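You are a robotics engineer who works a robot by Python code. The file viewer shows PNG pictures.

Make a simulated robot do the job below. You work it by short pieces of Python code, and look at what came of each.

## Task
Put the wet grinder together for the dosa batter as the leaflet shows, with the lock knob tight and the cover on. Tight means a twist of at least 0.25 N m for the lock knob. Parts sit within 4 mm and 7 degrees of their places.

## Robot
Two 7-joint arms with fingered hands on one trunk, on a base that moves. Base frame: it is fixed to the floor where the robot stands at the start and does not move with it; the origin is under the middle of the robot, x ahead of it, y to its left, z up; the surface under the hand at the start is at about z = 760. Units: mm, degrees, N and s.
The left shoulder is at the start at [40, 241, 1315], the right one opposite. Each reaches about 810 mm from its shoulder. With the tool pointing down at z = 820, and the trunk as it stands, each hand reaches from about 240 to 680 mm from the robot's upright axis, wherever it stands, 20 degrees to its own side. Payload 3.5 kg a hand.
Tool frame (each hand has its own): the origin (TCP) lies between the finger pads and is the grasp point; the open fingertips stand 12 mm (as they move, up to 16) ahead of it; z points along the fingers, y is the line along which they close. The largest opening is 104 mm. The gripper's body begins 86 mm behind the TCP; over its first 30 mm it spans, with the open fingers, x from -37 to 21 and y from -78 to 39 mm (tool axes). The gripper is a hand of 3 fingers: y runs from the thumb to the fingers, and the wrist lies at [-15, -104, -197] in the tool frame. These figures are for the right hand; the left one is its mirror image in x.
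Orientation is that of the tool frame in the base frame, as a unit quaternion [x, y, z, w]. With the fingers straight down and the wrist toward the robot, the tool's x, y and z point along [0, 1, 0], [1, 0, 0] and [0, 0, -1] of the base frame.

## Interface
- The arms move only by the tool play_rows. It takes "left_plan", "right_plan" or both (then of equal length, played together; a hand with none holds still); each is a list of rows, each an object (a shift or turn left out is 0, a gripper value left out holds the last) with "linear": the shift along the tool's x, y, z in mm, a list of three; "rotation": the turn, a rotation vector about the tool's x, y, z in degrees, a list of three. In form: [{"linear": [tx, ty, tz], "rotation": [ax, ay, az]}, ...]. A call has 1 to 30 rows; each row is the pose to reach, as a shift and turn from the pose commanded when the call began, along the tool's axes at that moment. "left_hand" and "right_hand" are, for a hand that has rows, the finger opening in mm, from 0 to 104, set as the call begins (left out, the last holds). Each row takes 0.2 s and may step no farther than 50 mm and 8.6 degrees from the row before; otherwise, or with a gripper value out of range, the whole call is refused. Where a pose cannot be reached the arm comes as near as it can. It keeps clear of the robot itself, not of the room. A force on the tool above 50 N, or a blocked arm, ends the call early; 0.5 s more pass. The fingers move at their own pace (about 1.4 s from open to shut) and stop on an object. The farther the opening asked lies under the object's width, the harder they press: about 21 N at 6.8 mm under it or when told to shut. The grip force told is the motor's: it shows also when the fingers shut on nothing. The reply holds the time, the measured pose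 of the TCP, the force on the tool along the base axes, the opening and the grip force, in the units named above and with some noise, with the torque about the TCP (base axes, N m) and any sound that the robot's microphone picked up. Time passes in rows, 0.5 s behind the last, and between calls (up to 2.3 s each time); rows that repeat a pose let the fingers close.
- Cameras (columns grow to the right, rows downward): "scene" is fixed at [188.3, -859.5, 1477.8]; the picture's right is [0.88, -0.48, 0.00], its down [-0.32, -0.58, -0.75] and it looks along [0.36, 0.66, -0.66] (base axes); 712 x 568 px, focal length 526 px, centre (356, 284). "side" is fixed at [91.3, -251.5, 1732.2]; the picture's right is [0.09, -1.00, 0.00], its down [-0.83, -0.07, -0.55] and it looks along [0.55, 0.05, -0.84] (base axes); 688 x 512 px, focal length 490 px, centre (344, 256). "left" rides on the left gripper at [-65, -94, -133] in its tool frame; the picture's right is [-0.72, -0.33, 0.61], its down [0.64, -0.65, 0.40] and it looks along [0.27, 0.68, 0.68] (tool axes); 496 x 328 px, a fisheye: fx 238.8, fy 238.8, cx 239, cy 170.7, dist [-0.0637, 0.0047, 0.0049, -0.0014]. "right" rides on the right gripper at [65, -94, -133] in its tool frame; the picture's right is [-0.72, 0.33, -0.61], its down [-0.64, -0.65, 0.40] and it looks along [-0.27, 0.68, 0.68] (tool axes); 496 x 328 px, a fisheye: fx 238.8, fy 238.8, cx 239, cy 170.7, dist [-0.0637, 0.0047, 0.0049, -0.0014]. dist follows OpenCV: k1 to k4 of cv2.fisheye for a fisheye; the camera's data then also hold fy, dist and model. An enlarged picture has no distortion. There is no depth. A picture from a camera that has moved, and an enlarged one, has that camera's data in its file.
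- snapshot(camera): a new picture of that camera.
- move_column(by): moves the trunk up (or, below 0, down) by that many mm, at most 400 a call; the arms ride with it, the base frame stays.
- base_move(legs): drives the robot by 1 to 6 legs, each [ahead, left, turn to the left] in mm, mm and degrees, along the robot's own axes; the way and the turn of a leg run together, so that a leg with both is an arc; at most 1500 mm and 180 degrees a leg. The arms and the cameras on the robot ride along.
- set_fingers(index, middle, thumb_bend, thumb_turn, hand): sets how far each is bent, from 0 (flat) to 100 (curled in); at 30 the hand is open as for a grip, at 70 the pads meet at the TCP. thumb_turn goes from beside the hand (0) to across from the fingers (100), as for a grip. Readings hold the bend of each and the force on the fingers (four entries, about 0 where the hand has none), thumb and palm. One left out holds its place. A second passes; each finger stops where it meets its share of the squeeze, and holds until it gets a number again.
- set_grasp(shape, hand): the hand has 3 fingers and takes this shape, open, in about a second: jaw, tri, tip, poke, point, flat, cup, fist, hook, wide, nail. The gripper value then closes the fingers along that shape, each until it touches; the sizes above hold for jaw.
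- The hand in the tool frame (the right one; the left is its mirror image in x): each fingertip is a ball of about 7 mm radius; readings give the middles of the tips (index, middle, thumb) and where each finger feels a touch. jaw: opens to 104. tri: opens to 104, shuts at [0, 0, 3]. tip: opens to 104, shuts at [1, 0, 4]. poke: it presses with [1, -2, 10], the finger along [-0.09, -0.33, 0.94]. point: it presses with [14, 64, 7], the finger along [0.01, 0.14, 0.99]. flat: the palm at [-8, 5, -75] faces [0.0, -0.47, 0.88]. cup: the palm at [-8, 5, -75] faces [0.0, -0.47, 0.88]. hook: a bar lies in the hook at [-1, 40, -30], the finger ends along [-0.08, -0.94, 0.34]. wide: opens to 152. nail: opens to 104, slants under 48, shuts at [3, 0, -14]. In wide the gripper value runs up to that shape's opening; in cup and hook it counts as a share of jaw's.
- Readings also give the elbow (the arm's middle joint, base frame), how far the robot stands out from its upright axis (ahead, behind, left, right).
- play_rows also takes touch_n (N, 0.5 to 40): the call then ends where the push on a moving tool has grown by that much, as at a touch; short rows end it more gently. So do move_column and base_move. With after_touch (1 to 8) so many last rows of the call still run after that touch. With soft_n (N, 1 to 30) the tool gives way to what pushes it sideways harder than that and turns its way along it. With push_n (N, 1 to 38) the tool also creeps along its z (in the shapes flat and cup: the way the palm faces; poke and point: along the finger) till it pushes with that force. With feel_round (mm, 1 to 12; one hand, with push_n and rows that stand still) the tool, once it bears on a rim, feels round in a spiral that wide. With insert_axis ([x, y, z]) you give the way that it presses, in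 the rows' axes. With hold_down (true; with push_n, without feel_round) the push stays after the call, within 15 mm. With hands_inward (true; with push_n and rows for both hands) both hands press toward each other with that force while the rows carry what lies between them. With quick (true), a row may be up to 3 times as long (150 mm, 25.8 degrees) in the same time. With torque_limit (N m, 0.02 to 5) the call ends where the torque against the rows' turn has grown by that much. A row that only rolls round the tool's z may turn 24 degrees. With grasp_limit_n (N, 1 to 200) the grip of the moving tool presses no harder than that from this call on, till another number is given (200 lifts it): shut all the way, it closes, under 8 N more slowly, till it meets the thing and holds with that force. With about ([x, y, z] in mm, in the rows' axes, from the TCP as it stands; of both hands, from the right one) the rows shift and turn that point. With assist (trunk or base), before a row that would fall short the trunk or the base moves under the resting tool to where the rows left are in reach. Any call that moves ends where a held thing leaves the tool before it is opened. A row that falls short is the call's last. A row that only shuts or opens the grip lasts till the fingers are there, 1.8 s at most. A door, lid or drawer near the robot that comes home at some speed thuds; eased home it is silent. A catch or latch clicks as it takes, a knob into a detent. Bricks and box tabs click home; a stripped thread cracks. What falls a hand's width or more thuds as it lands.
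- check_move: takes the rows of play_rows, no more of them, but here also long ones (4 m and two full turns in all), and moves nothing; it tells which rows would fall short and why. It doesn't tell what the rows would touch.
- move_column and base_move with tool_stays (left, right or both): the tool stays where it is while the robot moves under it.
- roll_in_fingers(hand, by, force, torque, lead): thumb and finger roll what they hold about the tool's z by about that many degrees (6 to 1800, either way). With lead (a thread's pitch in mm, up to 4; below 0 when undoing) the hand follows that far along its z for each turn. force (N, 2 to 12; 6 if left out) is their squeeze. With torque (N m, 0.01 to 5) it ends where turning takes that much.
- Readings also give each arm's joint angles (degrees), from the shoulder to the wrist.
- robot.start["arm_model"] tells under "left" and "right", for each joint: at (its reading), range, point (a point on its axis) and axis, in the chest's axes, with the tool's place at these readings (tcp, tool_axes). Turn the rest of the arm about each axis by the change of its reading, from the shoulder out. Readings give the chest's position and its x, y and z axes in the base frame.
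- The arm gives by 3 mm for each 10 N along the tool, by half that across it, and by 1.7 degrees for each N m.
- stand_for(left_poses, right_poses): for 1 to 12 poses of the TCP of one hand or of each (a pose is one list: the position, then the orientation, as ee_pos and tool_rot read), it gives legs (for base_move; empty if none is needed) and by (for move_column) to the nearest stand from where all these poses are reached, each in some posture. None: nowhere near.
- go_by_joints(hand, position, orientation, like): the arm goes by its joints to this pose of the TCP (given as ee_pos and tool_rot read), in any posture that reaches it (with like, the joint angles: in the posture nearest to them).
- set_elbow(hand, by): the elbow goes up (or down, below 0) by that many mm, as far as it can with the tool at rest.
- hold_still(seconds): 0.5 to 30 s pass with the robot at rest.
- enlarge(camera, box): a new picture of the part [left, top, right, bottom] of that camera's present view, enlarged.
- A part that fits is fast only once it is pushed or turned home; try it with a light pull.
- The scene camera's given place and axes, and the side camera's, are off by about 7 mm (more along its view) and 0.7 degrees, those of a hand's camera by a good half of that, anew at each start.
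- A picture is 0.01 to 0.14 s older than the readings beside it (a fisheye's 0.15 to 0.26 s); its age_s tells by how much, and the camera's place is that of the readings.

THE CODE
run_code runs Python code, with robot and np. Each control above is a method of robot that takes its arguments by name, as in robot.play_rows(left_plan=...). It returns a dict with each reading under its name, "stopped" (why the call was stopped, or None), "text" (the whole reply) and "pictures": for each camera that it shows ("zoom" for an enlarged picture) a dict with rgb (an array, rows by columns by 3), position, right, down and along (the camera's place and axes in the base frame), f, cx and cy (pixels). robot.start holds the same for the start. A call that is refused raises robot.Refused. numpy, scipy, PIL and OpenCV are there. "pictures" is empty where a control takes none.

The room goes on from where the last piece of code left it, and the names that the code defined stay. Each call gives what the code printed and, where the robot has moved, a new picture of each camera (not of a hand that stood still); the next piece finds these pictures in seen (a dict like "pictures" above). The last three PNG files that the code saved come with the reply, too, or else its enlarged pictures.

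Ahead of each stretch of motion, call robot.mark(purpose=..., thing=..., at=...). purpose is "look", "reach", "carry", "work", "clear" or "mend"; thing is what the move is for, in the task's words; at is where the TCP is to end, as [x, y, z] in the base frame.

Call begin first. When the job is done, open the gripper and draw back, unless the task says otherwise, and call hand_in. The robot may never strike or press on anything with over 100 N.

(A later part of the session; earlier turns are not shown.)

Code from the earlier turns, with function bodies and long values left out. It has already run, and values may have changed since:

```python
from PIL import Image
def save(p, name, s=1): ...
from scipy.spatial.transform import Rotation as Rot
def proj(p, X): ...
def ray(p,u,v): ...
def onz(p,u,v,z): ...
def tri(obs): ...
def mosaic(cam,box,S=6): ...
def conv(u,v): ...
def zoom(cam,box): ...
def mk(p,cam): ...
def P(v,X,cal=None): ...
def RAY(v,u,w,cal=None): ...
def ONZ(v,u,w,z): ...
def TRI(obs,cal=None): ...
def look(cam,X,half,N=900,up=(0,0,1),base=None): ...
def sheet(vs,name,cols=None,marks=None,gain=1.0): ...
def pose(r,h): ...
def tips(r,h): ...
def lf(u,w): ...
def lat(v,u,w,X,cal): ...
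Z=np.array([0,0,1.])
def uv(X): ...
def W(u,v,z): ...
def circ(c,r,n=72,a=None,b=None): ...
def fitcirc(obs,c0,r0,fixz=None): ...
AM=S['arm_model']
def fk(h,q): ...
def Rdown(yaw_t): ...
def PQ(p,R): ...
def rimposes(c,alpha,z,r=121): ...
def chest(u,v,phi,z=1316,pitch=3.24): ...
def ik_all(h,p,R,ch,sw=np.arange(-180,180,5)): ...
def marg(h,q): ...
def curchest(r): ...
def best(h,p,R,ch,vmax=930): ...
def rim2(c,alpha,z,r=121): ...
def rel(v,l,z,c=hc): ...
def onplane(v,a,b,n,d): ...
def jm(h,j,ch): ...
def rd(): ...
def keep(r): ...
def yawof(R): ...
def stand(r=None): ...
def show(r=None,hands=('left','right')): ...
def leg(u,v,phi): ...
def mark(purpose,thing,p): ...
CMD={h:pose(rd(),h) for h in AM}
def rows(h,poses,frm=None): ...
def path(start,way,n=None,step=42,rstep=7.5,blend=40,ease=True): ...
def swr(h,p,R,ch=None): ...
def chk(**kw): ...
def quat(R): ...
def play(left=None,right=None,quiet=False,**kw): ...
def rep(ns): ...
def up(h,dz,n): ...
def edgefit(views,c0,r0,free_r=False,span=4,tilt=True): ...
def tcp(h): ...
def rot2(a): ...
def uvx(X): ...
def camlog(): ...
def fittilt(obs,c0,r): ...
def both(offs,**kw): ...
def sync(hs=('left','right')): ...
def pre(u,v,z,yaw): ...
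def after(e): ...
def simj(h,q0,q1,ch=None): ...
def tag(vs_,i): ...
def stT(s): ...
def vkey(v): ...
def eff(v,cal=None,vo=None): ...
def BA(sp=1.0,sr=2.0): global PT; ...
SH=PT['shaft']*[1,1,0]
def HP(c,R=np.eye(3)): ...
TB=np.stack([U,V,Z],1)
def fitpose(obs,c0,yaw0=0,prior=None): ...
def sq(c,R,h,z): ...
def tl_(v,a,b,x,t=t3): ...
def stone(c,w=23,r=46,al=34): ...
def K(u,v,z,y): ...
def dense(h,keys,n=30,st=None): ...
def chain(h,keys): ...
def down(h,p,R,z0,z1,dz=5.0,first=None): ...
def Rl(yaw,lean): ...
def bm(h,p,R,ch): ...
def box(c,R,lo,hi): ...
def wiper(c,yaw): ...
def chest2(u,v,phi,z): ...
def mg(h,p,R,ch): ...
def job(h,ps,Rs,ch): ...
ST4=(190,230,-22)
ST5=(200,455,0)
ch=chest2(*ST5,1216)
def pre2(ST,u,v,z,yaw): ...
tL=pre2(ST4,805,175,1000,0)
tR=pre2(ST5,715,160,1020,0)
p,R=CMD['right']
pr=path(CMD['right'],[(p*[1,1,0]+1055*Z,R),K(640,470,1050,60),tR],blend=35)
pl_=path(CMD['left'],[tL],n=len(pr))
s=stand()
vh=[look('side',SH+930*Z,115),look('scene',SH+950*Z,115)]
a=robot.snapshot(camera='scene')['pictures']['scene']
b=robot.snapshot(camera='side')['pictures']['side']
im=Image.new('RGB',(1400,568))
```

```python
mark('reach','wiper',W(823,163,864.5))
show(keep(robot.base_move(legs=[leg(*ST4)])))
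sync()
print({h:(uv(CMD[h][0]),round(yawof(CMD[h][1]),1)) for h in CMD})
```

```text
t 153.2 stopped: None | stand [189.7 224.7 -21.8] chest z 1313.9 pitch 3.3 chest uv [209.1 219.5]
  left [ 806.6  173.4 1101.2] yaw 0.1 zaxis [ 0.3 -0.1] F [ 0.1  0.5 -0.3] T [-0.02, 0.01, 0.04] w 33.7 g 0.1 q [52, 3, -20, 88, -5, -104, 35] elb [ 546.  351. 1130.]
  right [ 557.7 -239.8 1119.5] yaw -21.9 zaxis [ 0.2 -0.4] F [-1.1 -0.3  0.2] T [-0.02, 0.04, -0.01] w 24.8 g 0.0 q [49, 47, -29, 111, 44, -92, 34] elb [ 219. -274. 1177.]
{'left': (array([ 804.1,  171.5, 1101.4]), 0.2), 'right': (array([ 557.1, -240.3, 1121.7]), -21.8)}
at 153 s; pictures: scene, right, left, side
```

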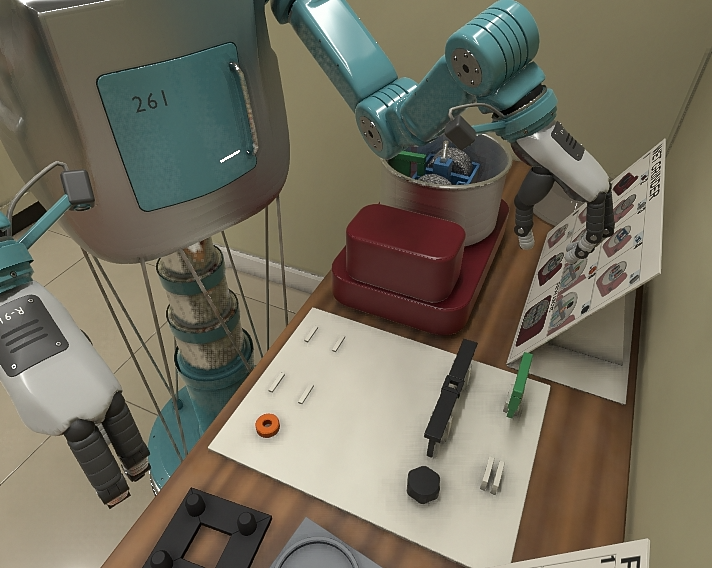

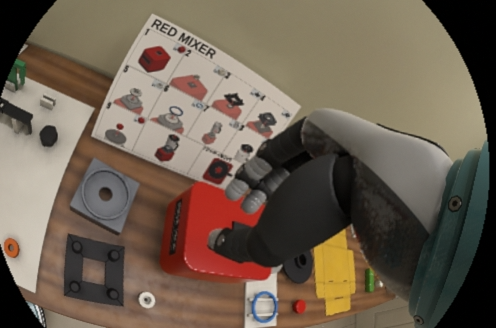

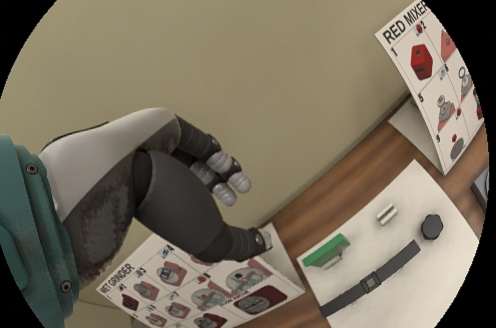

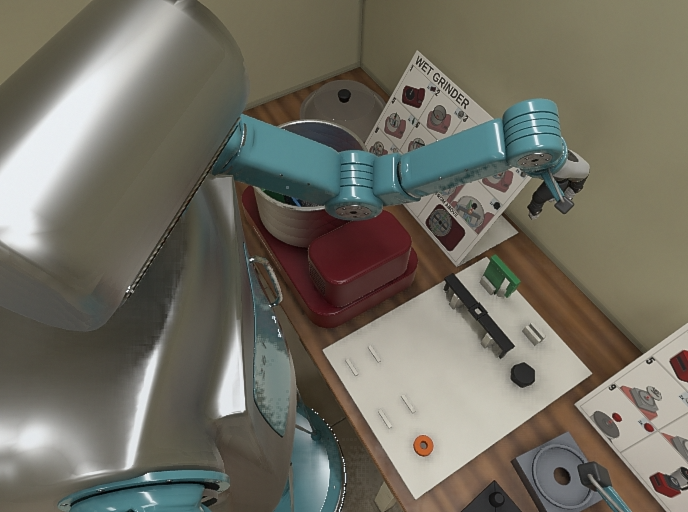

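```python
ch=curchest(rd())
for z in (1101,1000,930,864.5):
    o=ik_all('left',W(823 if z<1100 else 806,163 if z<1100 else 173,z),Rdown(0),ch,np.arange(-20,60,10))
    print(z)
    for r in o:
        if r[2]<85 and r[6]<0: print('  ',r[:8].round().astype(int).tolist(),uv(r[8:]).round(),int(marg('left',r[1:8])))
pl=path(CMD['left'],[(W(823,163,980),Rdown(0)),(W(823,163,900),Rdown(0))])
chk(left=pl)
chk(left=pl+down('left',W(823,163,0),Rdown(0),900,864.5,12))
```

```text
1101
   [-20, 49, -21, 8, 88, -36, -94, 10] [ 483.  253. 1136.] 1
   [-10, 48, -15, 0, 88, -28, -98, 16] [ 499.  279. 1127.] 8
   [0, 49, -8, -7, 88, -20, -101, 23] [ 516.  305. 1124.] 13
   [10, 50, -2, -14, 88, -11, -103, 30] [ 533.  331. 1126.] 11
   [20, 52, 5, -22, 88, -3, -104, 37] [ 550.  357. 1134.] 10
   [30, 55, 11, -30, 88, 6, -104, 45] [ 566.  381. 1147.] 11
   [40, 59, 16, -38, 88, 14, -103, 52] [ 580.  402. 1165.] 12
   [50, 64, 21, -47, 88, 23, -100, 59] [ 593.  421. 1187.] 14
1000
   [-20, 42, -19, 8, 77, -33, -79, 17] [ 470.  271. 1108.] 3
   [-10, 42, -13, 0, 77, -26, -82, 23] [ 483.  295. 1101.] 9
   [0, 42, -7, -8, 77, -19, -84, 29] [ 497.  318. 1098.] 15
   [10, 44, -1, -16, 77, -12, -86, 35] [ 512.  341. 1100.] 21
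   [20, 46, 4, -24, 77, -5, -87, 41] [ 528.  362. 1107.] 27
   [30, 48, 10, -32, 77, 2, -87, 48] [ 544.  382. 1118.] 27
   [40, 52, 14, -41, 77, 10, -87, 54] [ 559.  399. 1133.] 28
   [50, 56, 19, -50, 77, 17, -85, 60] [ 574.  413. 1152.] 29
930
   [-20, 39, -17, 9, 69, -33, -68, 22] [ 462.  284. 1093.] 5
   [-10, 38, -12, 0, 69, -27, -71, 27] [ 472.  305. 1087.] 11
   [0, 39, -7, -8, 69, -20, -73, 33] [ 485.  326. 1085.] 16
   [10, 40, -1, -16, 69, -14, -75, 38] [ 498.  346. 1086.] 21
   [20, 42, 4, -25, 69, -7, -76, 44] [ 513.  365. 1092.] 26
   [30, 44, 9, -34, 69, -1, -76, 50] [ 528.  382. 1101.] 31
   [40, 48, 13, -43, 69, 6, -76, 57] [ 543.  396. 1114.] 35
   [50, 52, 17, -52, 69, 13, -75, 62] [ 558.  407. 1130.] 39
864.5
   [-20, 38, -15, 10, 57, -34, -56, 28] [ 465.  294. 1089.] 7
   [-10, 38, -11, 1, 57, -28, -59, 33] [ 473.  311. 1084.] 12
   [0, 38, -6, -8, 57, -22, -61, 38] [ 483.  328. 1082.] 16
   [10, 39, -2, -17, 57, -16, -63, 43] [ 494.  344. 1084.] 21
   [20, 41, 2, -26, 57, -10, -64, 48] [ 506.  358. 1088.] 25
   [30, 43, 6, -35, 57, -3, -64, 54] [ 519.  371. 1095.] 29
   [40, 46, 10, -44, 57, 3, -64, 59] [ 532.  382. 1105.] 32
   [50, 49, 13, -54, 57, 9, -64, 65] [ 545.  390. 1117.] 35
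every row is in reach
every row is in reach
at 153 s; pictures: scene, side
```

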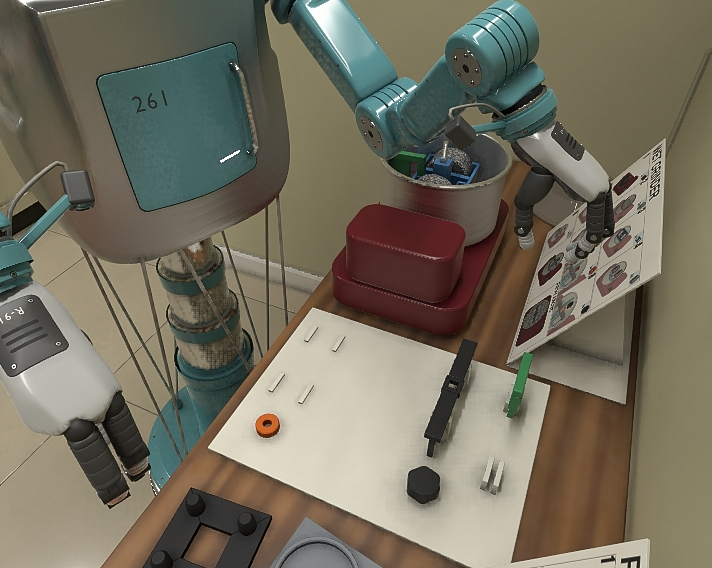

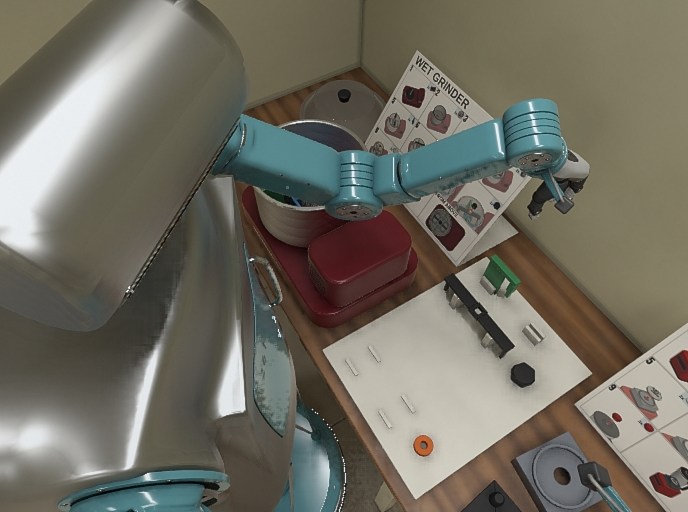

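```python
mark('reach','wiper',W(823,163,864.5))
pl=path(CMD['left'],[(W(823,163,980),Rdown(0)),(W(823,163,893),Rdown(0))])
r=play(left=pl)
c=W(822.2,157.2,825)
vs=[look(cam,W(822,170,872),70,N=600) for cam in ('scene','side','left')]
mk_=wiper(c,90)+[t for t in tips(rd(),'left')]
sheet(vs,'a.png',marks=mk_,gain=1.2)
print(uv(tips(rd(),'left')))
```

```text
t 155.1 stopped: None | stand [189.6 224.5 -21.8] chest z 1314.9 pitch 3.3 chest uv [207.6 217.8]
  left [824.2 164.9 893.2] yaw 0.1 zaxis [ 0.1 -0. ] F [ 0.1 -0.9  0.1] T [-0.0, 0.01, 0.02] w 33.7 g 0.0 q [44, 8, -36, 62, -1, -69, 53] elb [ 527.  381. 1099.]
  >> left joints allow a turn about the tool's z of: [80.0, -40.0]
[[847.7 159.7 889.7]
 [848.6 175.7 889.4]
 [799.2 164.6 890.8]]
at 155 s; pictures: scene, left, side, a.png
```

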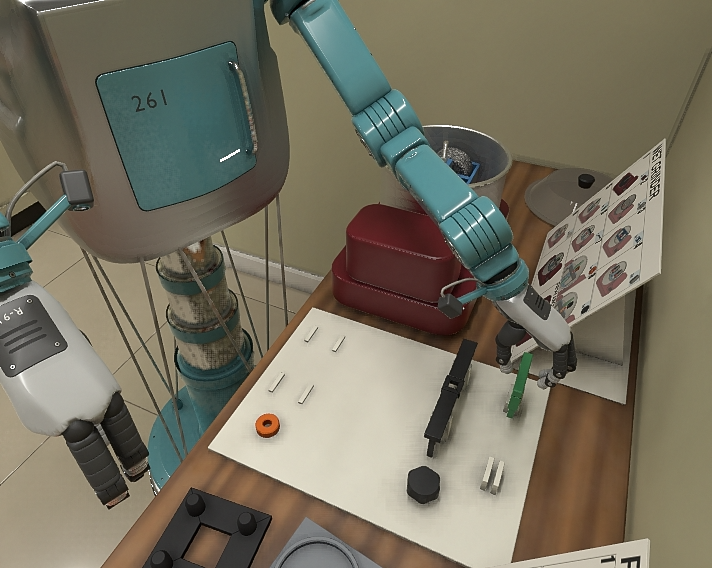

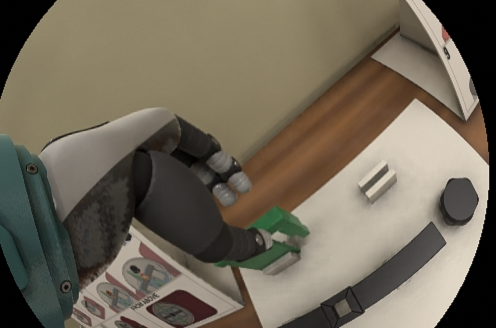

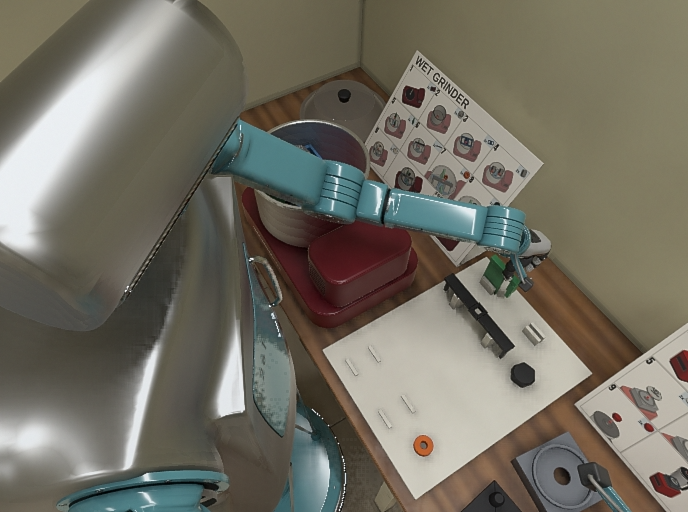

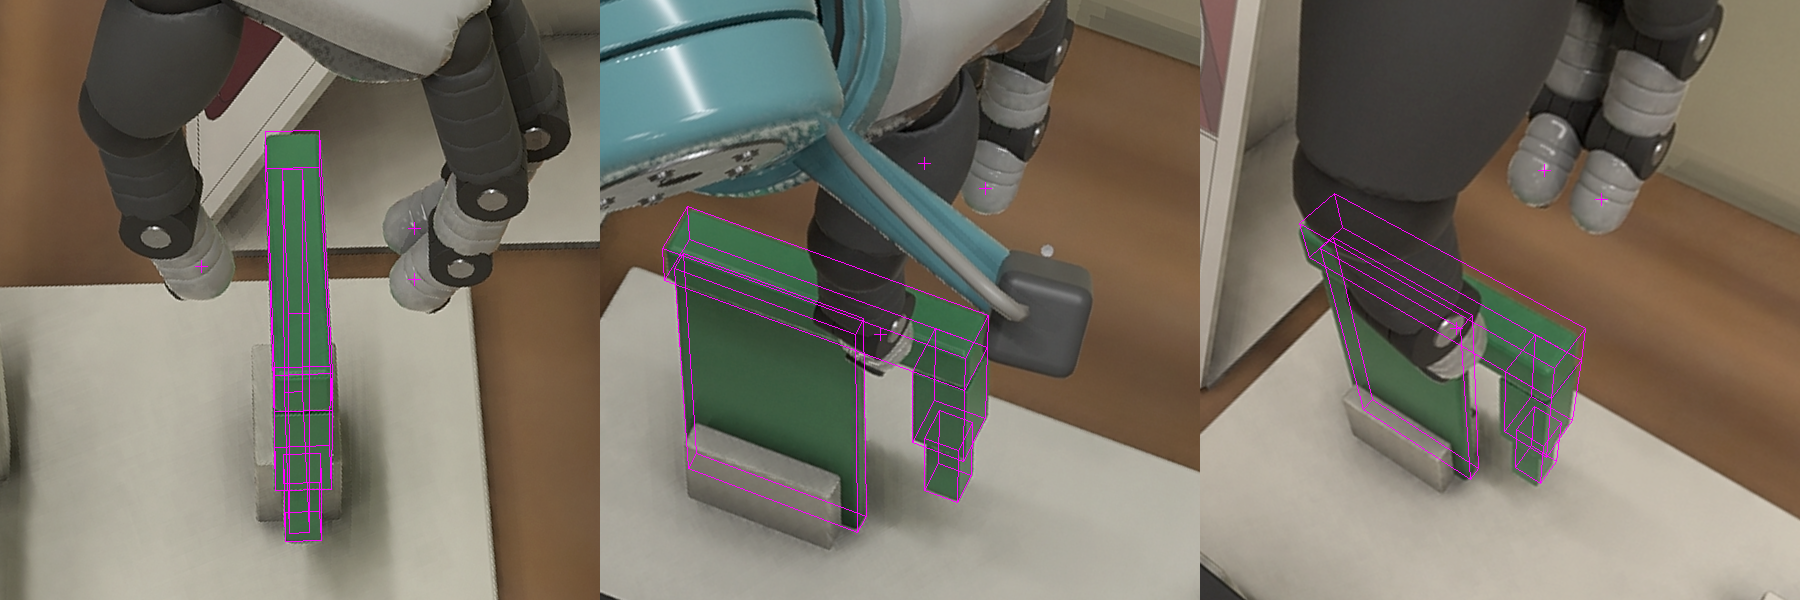

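```python
R=Rdown(0)
mark('reach','wiper',W(823,163,864.5))
r=play(left=[(W(823,163,z),R) for z in (880,869,864.5)])
r=play(left=[(W(823,163,864.5),R)],left_hand=0,grasp_limit_n=200)
print(uv(tips(rd(),'left')), [l for l in r['text'].split('\n') if 'left_f' in l or 'touch' in l])
vs=[look(cam,W(822,180,840),70,N=600) for cam in ('scene','side','left')]
sheet(vs,'a.png',marks=wiper(c,90),gain=1.2)
```

```text
t 156.2 stopped: None | stand [189.6 224.5 -21.8] chest z 1314.8 pitch 3.3 chest uv [207.6 217.8]
  left [826.5 164.1 862.9] yaw 0.1 zaxis [0.  0.1] F [ 0.1  0.1 -0.1] T [0.02, -0.03, 0.02] w 33.7 g 0.0 q [44, 7, -36, 55, -2, -63, 54] elb [ 521.  370. 1098.]
  >> left joints allow a turn about the tool's z of: [70.0, -30.0]
t 158.1 stopped: None | stand [189.6 224.5 -21.8] chest z 1314.8 pitch 3.3 chest uv [207.3 217.8]
  left [825.5 163.9 863.3] yaw 0.1 zaxis [0.  0.1] F [-1.9  0.4 -1.1] T [0.01, -0.01, -0.01] w 9.9 g 21.1 q [44, 7, -36, 55, -2, -63, 54] elb [ 521.  370. 1098.]
  >> left joints allow a turn about the tool's z of: [70.0, -30.0]
[[837.6 158.3 859.2]
 [838.1 175.4 859.9]
 [814.3 163.7 859.9]] ['left_finger forces: [11.6, 6.7, 0.0, 0.0, 20.3, 0.0]', 'left_fingertips: [[-5.7, 12.1, 4.1], [11.4, 12.6, 3.4], [-0.2, -11.2, 3.4]]', 'left_touch: [[-5.6, 7.1, 3.1], [12.0, 7.2, 3.4], [-0.2, -5.7, 3.1]]']
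at 158 s; pictures: scene, left, side, a.png
```

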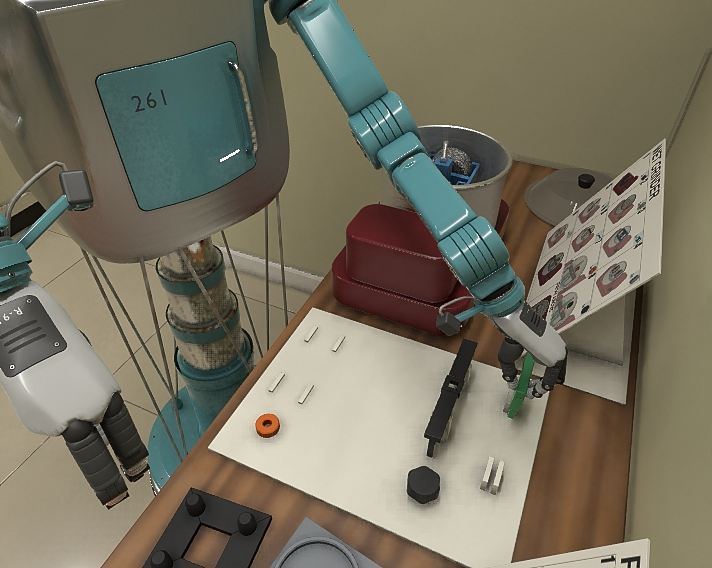

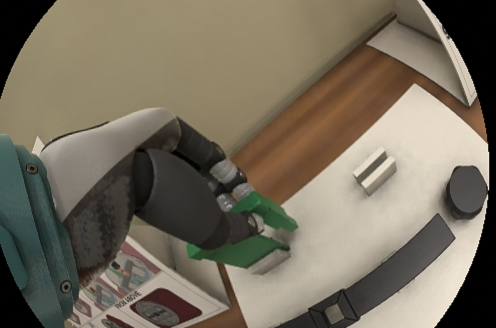

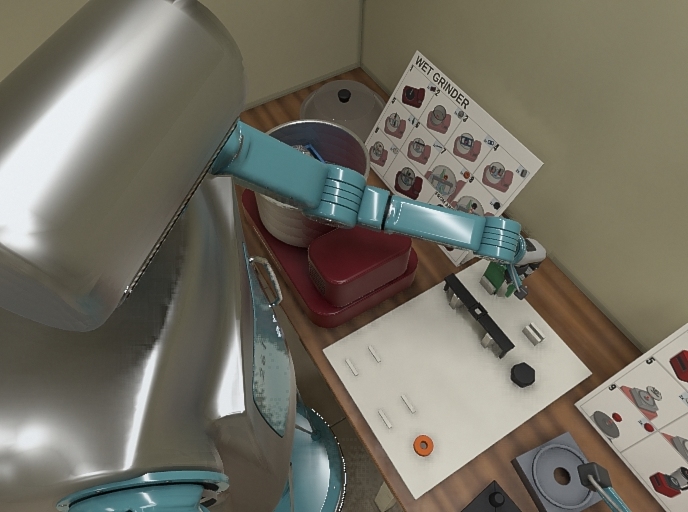

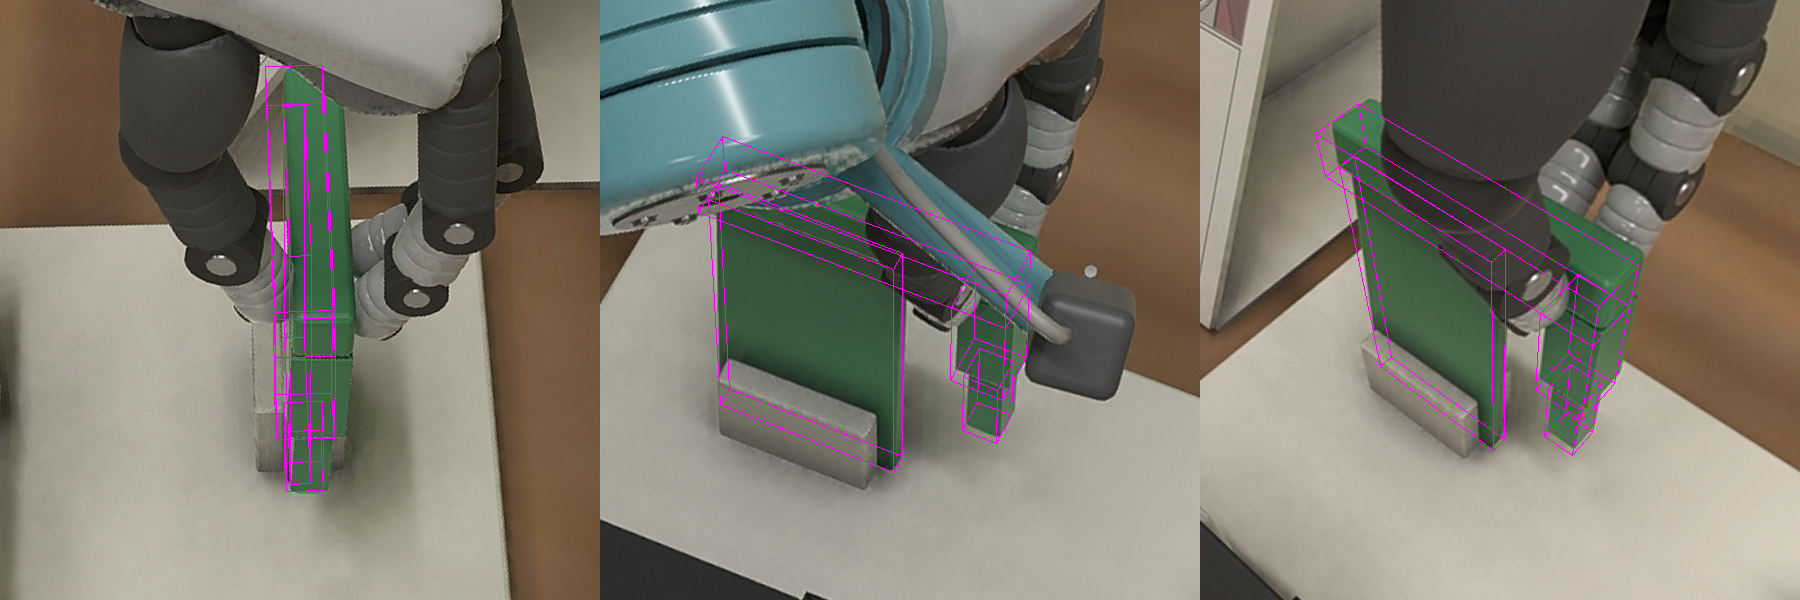

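```python
way=[(W(821.5,163,905),Rdown(0)),(W(815,170,990),Rdown(-4)),(W(735,300,1108),Rdown(-40)),(W(640,500,1112),Rdown(-85)),(W(617,565,1108),Rdown(-90))]
pl=path(CMD['left'],way,blend=60)
print(len(pl)); chk(left=pl)
ch=curchest(rd())
for p,Rr in pl: print(uv(p),round(yawof(Rr)),mg('left',p,Rr,ch))
for z in (1108,1010,960):
    o=ik_all('left',W(618,565,z),Rdown(-90),ch,np.arange(0,130,15))
    print(z)
    for r_ in o:
        if r_[2]<95 and r_[6]<0: print('  ',r_[:8].round().astype(int).tolist(),uv(r_[8:]).round(),int(marg('left',r_[1:8])))
```

```text
18
every row is in reach
[822.1 163.1 886. ] 0 36
[819.9 164.9 925. ] -1 44
[816.2 169.3 963.6] -3 47
[806.3 184.4 997. ] -6 45
[ 793.   205.7 1022.2] -13 46
[ 778.3  229.7 1044.2] -20 41
[ 763.4  253.8 1066. ] -27 34
[ 748.4  279.  1086.3] -34 30
[ 732.7  307.3 1100.5] -41 26
[ 717.7  336.7 1107.8] -48 24
[ 703.1  367.2 1109.3] -55 24
[ 688.6  397.8 1110. ] -62 24
[ 674.   428.3 1110.6] -69 26
[ 659.6  458.9 1111.1] -76 28
[ 645.9  489.9 1111.1] -83 31
[ 631.7  524.6 1110.2] -87 25
[ 621.6  552.1 1108.8] -89 19
[ 617.  565. 1108.] -90 17
1108
   [45, -14, 56, 49, 106, 101, -110, -62] [ 391.  687. 1166.] 4
   [60, -32, 63, 55, 106, 109, -98, -65] [ 373.  713. 1211.] 16
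   [75, -57, 69, 69, 106, 117, -87, -70] [ 363.  728. 1264.] 8
1010
   [45, -14, 46, 42, 102, 89, -105, -74] [ 367.  662. 1122.] 9
   [60, -26, 55, 41, 102, 98, -93, -75] [ 358.  694. 1165.] 21
   [75, -41, 63, 44, 102, 107, -81, -77] [ 357.  716. 1214.] 25
   [90, -62, 71, 54, 102, 117, -70, -82] [ 366.  728. 1266.] 3
960
   [30, -5, 34, 43, 98, 73, -113, -83] [ 372.  610. 1074.] 1
   [45, -14, 42, 38, 98, 84, -102, -81] [ 359.  649. 1106.] 13
   [60, -23, 51, 35, 98, 93, -90, -81] [ 354.  682. 1146.] 25
   [75, -34, 60, 33, 98, 103, -78, -82] [ 358.  707. 1191.] 31
   [90, -49, 69, 36, 98, 113, -67, -86] [ 371.  722. 1239.] 17
at 158 s; pictures: scene, side
```

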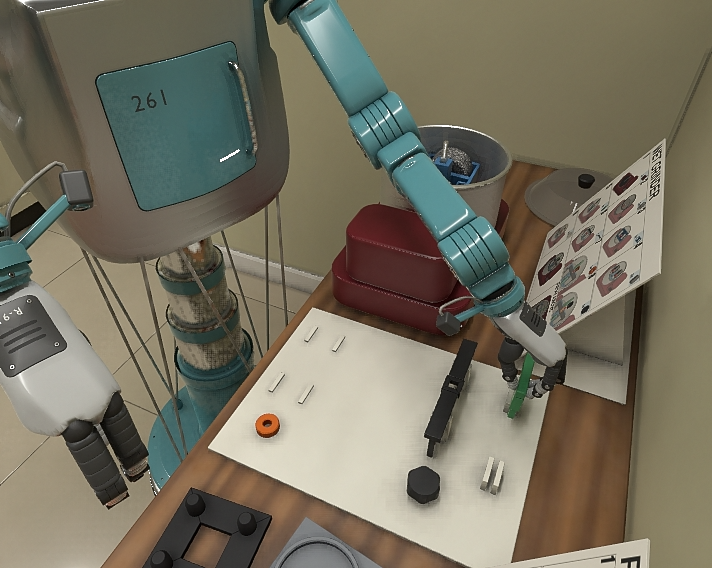

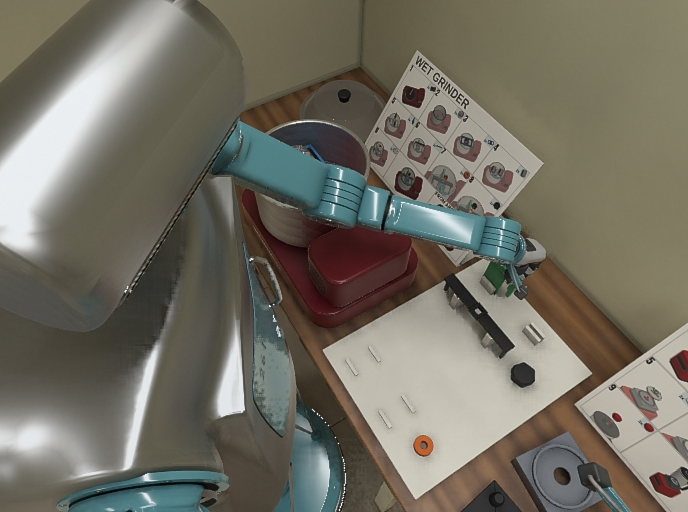

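```python
mark('carry','wiper',W(619,565,961))
st=(W(822.5,163,871),Rdown(0))
pl=[st]+path(st,way,blend=60)
r=play(left=pl)
p=tcp('left'); c=p+W(-6.7,0,-38.3)
vs=[look(cam,p+W(20,0,-45),80,N=600) for cam in ('scene','side','left')]
sheet(vs,'a.png',marks=wiper(c,0),gain=1.2); print(uv(c)); print([l for l in r['text'].split('\n') if 'left_f' in l or 'touch' in l])
```

```text
t 162.2 stopped: None | stand [189.6 224.5 -21.8] chest z 1314.5 pitch 3.3 chest uv [207.5 217.9]
  left [ 620.   566.3 1109.9] yaw -90.1 zaxis [-0.2  0.1] F [-0.1  0.1 -1. ] T [-0.03, 0.01, 0.0] w 8.7 g 20.9 q [-26, 62, 53, 106, 107, -102, -64] elb [ 383.  707. 1199.]
  >> left joints allow a turn about the tool's z of: [130.0, -100.0]
[ 613.3  566.3 1071.6]
['left_finger forces: [12.0, 7.2, 0.1, 0.1, 19.1, 0.1]', 'left_fingertips: [[-5.7, 12.1, 4.1], [10.7, 12.5, 3.8], [-0.2, -11.2, 3.4]]', 'left_touch: [[-6.0, 7.8, 2.9], [12.1, 7.8, 3.8], [-0.1, -6.0, 2.8]]']
at 162 s; pictures: scene, left, side, a.png
```

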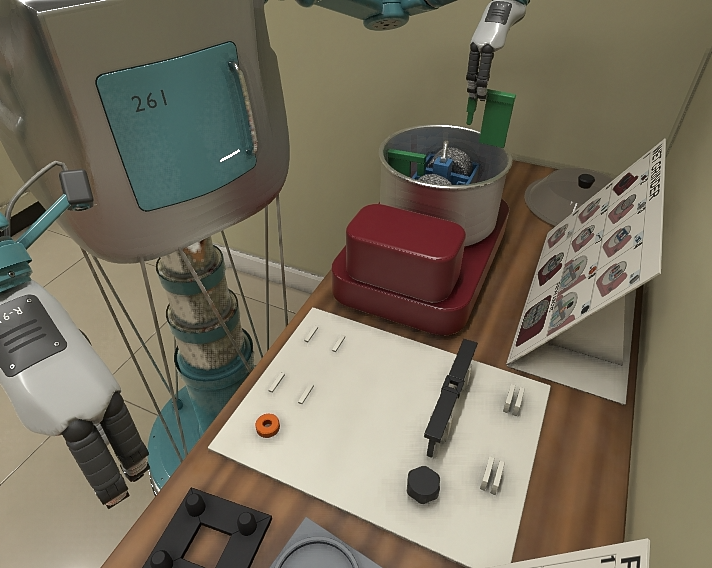

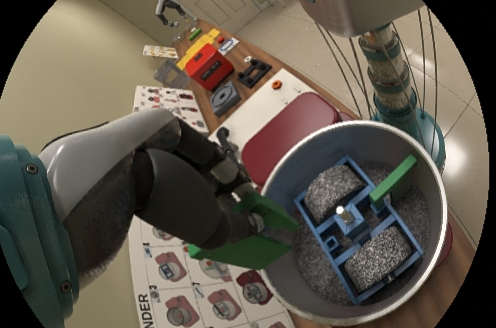

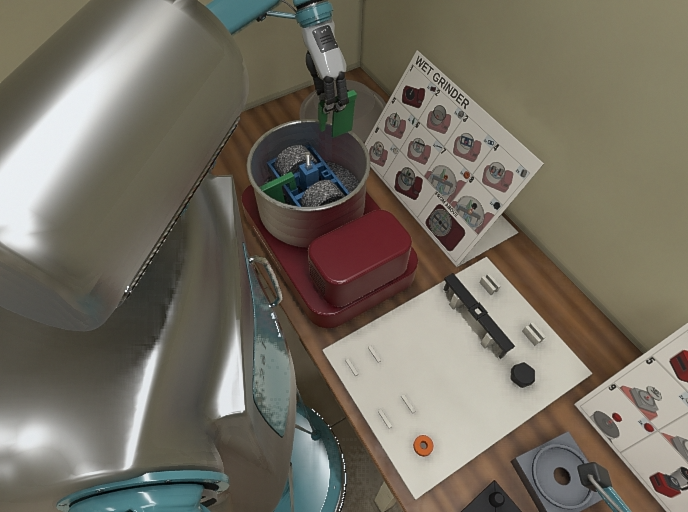

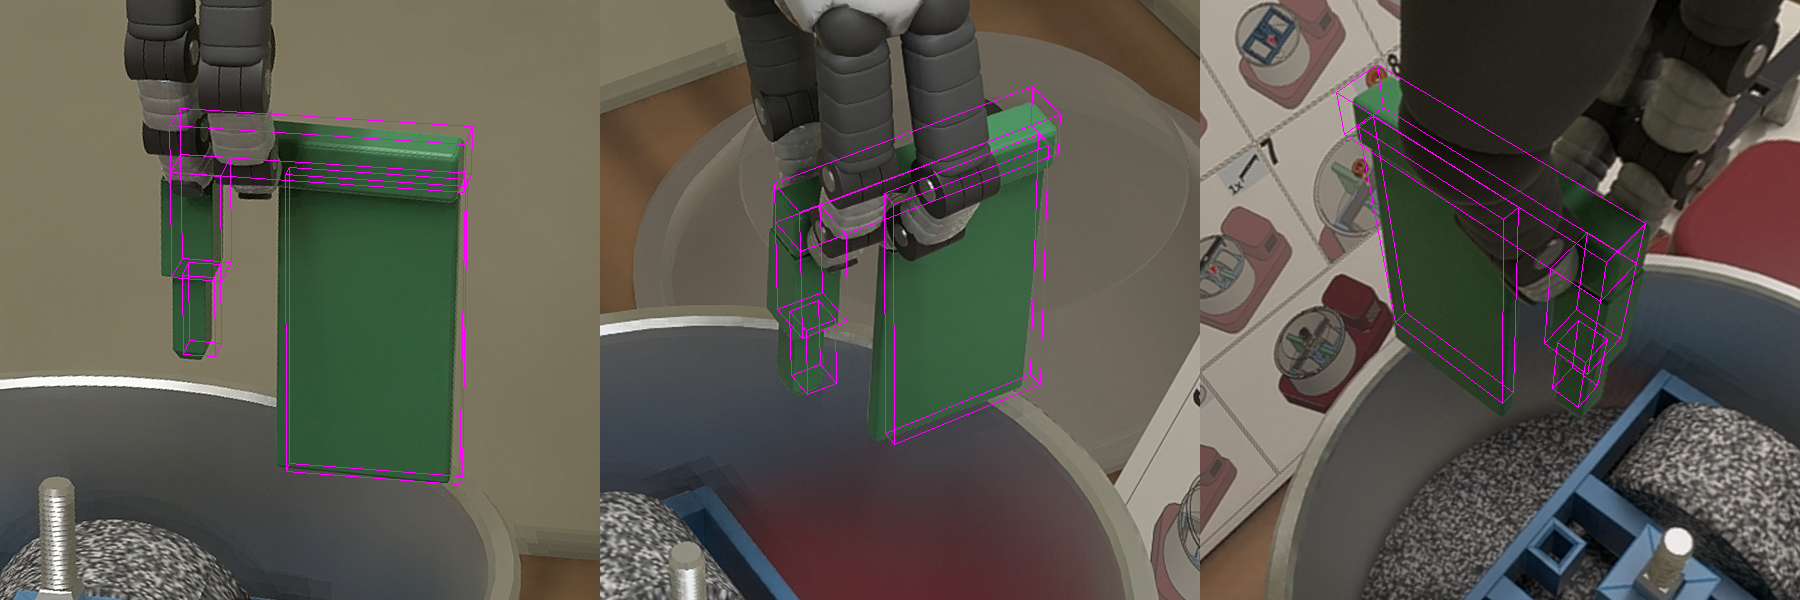

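```python
vs=[look(cam,p+W(20,0,-45),60,N=900) for cam in ('scene','side')]
sheet(vs,'a.png',gain=1.5)
```

```text
at 162 s; pictures: a.png
```

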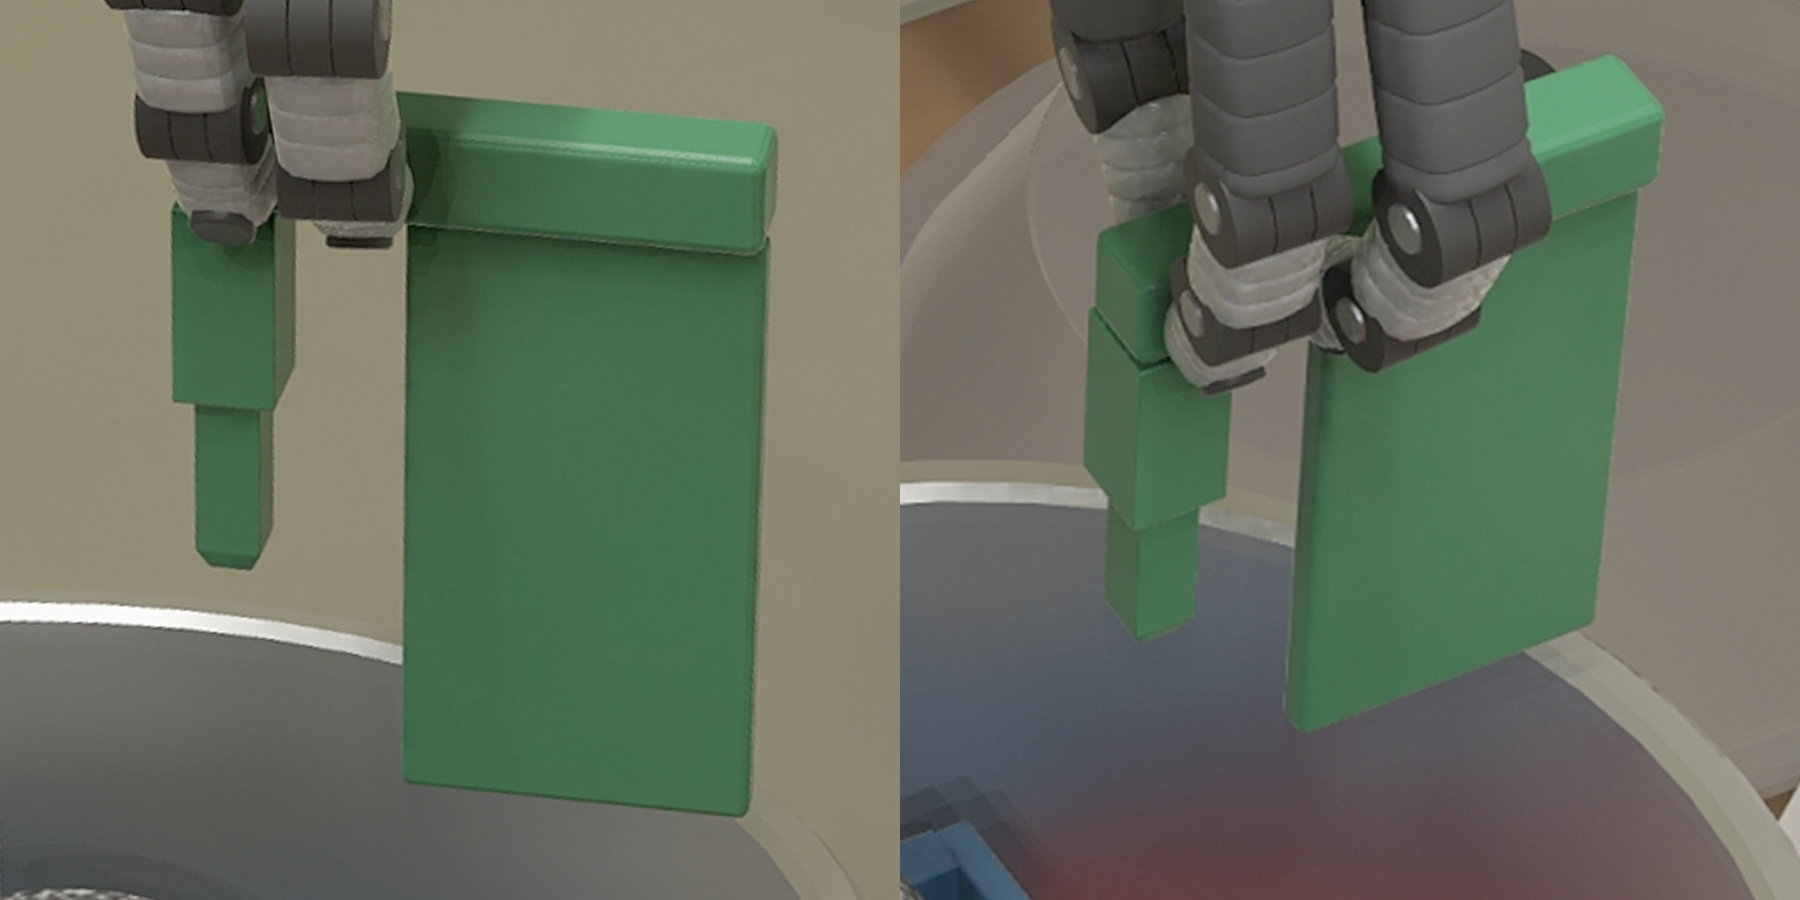

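```python
S,D=vs
obs=[(S,173,402,(-6.7,-6.7,0)),(S,275,410,(6.7,-6.7,0)),(S,403,783,(23.4,-2.5,-56.5)),(S,742,818,(70.8,-2.5,-56.5)),(S,762,163,(71.3,-6.7,43.2)),(S,760,257,(71.3,-6.7,30)),
(D,235,530,(-6.7,-6.7,0)),(D,326,497,(6.7,-6.7,0)),(D,184,463,(-6.7,6.7,0)),(D,404,734,(23.4,-2.5,-56.5)),(D,695,624,(70.8,-2.5,-56.5)),(D,766,108,(71.3,-6.7,43.2)),(D,716,52,(71.3,6.7,43.2)),(D,239,371,(-6.7,-6.7,30))]
x=fitpose(obs,uvx(c),0)
Rw=Rot.from_rotvec(x[3:],degrees=True).as_matrix()
for nm,m in dict(pegtip=(0,0,-23),bladeout=(70.8,0,-56.5),bladein=(23.4,0,-56.5),topout=(71.3,0,43.2),grip=(6.7,0,35)).items(): print(nm,(x[:3]+Rw@np.array(m)).round(1))
print(uv(tcp('left')),uv(CMD['left'][0]))
```

```text
pose [610.75, 567.4, 1071.49] rot [3.58, 1.13, -1.29] res [0.4 0.5 0.3 0.3 0.1 0.3 0.3 0.5 0.5 0.6 0.2 0.5 0.6 0.8]
pegtip [ 610.3  568.8 1048.5]
bladeout [ 680.4  569.4 1013.7]
bladein [ 633.1  570.4 1014.6]
topout [ 682.8  563.1 1113.1]
grip [ 618.1  565.1 1106.3]
[ 620.   566.3 1109.9] [ 617.  565. 1108.]
at 162 s; pictures: none, as the robot has not moved
```

```python
def held(h,x):
    """remember the part's pose relative to the commanded pose"""
    p0,R0=CMD[h]; Rp=TB@Rot.from_rotvec(x[3:],degrees=True).as_matrix(); return (R0.T@(TB@x[:3]-p0),R0.T@Rp)
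def aim(G,c_,rv=(0,0,0)):
    Rp=TB@Rot.from_rotvec(rv,degrees=True).as_matrix(); R_=Rp@G[1].T; return (TB@np.array(c_,float)-R_@G[0],R_)
G=held('left',x)
k1=aim(G,(611,565.1,1035),(0,.4,0)); k2=aim(G,(611.5,565.1,956),(0,.4,0))
print(uv(k1[0]),uv(k2[0]))
mark('carry','wiper',aim(G,(612.9,565.1,922.6))[0])
pl=path(CMD['left'],[k1,k2],step=25)
r=play(left=pl)
vs=[look(cam,W(618,565,945),45,N=600) for cam in ('scene','side','left')]
sheet(vs,'a.png',marks=wiper(W(612.9,565.1,956),0)+[sq(np.array([612.9,565.1,922.6]),np.eye(3),7,0)],gain=1.4)
```

```text
[ 616.8  565.1 1071.7] [617.3 565.1 992.7]
t 164.0 stopped: None | stand [189.6 224.5 -21.8] chest z 1315.3 pitch 3.3 chest uv [207.5 217.9]
  left [619.8 565.3 993.2] yaw -88.7 zaxis [ 0.8 -3.2] F [-0.3 -0.1 -1.6] T [0.01, 0.02, -0.01] w 9.5 g 20.8 q [-26, 52, 40, 99, 98, -91, -78] elb [ 353.  688. 1156.]
  >> left joints allow a turn about the tool's z of: [130.0, -150.0]
at 164 s; pictures: scene, left, side, a.png
```

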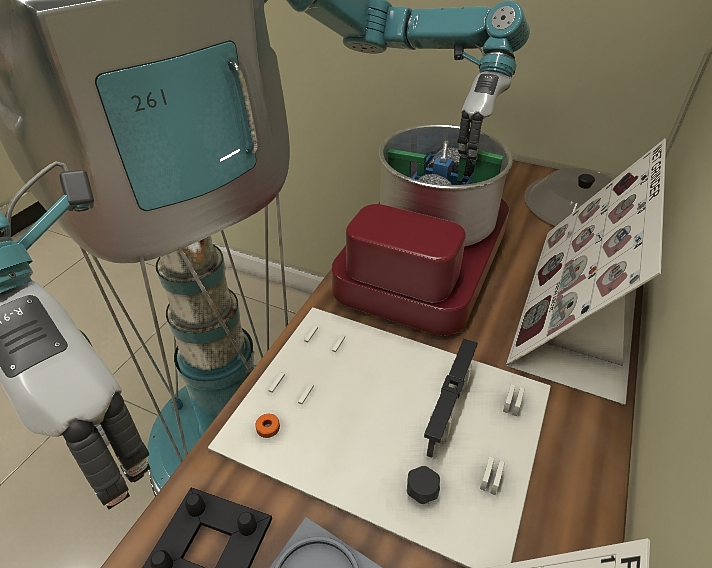

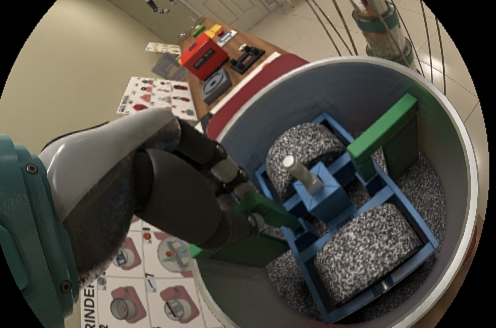

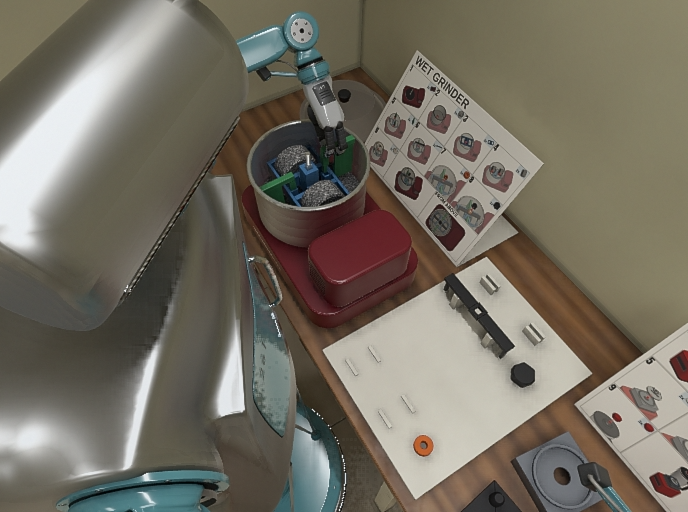

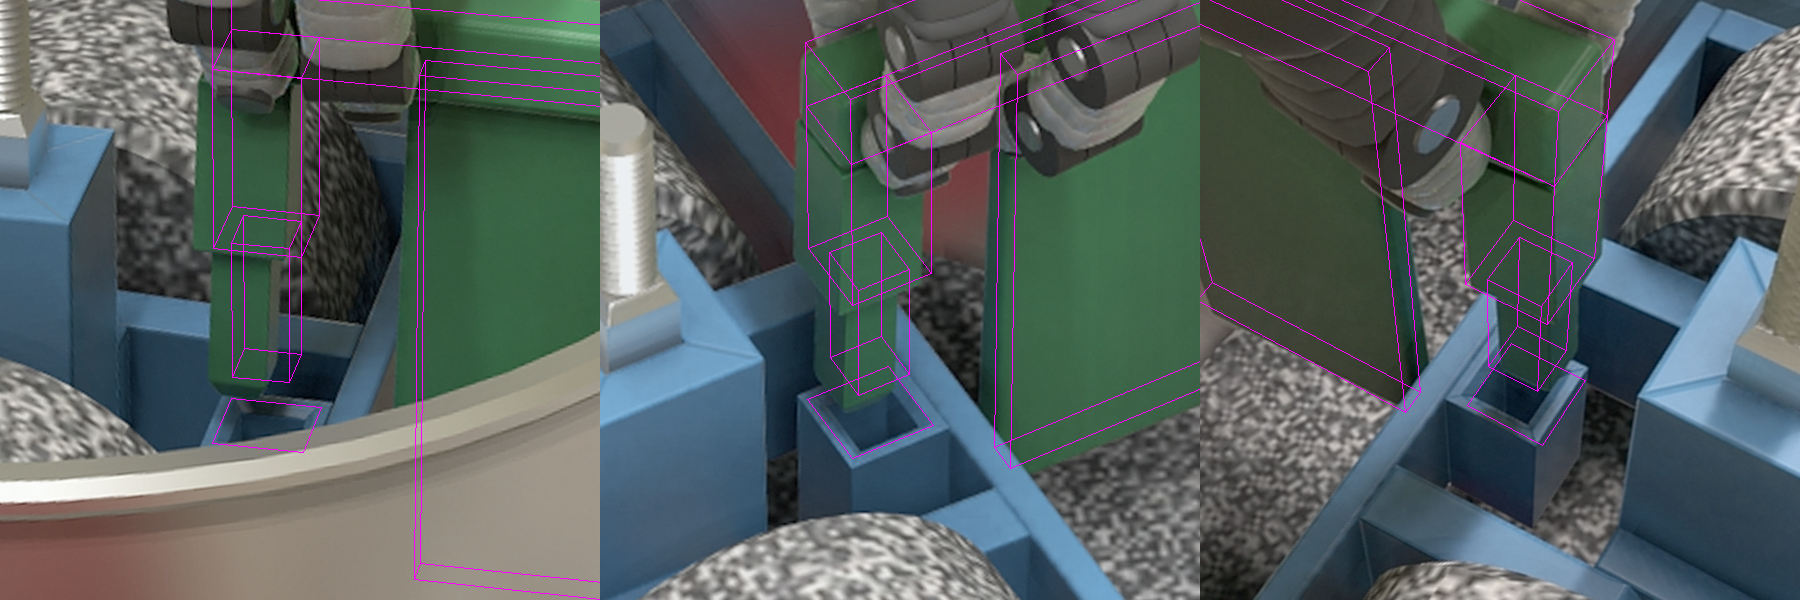

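```python
p0,R0=CMD['left']; pxy=p0+W(2.6,0.2,0)
mark('carry','wiper',pxy*[1,1,0]+959.5*Z)
pl=[(pxy+W(0,0,-4),R0)]+down('left',pxy,R0,988.7,956.5,5)
r=play(left=pl,touch_n=3.5)
CMD['left']=(pxy*[1,1,0]+tcp('left')[2]*Z,R0)
vs=[look(cam,W(622,565,935),50,N=600) for cam in ('scene','side','left')]
sheet(vs,'a.png',marks=wiper(W(612.9,565.1,922.6),0),gain=1.4)
```

```text
t 166.4 stopped: stopped in row 8 (left hand): the force on the tool changed by as much as was asked; the commanded pose now lies on the row's line, as far along as the tool got | stand [189.6 224.5 -21.8] chest z 1315.3 pitch 3.3 chest uv [207.3 217.8]
  left [624.3 565.3 961.2] yaw -88.7 zaxis [ 0.8 -3.2] F [ 1.  -0.2  1.5] T [-0.01, -0.01, -0.04] w 9.6 g 21.3 q [-24, 51, 35, 95, 96, -89, -82] elb [ 352.  682. 1147.]
  >> left joints allow a turn about the tool's z of: [120.0, -350.0] | stopped in row 8 (left hand): the force on the tool changed by as much as was asked; the commanded pose now lies on the row's line, as far along as the tool got
at 166 s; pictures: scene, left, side, a.png
```

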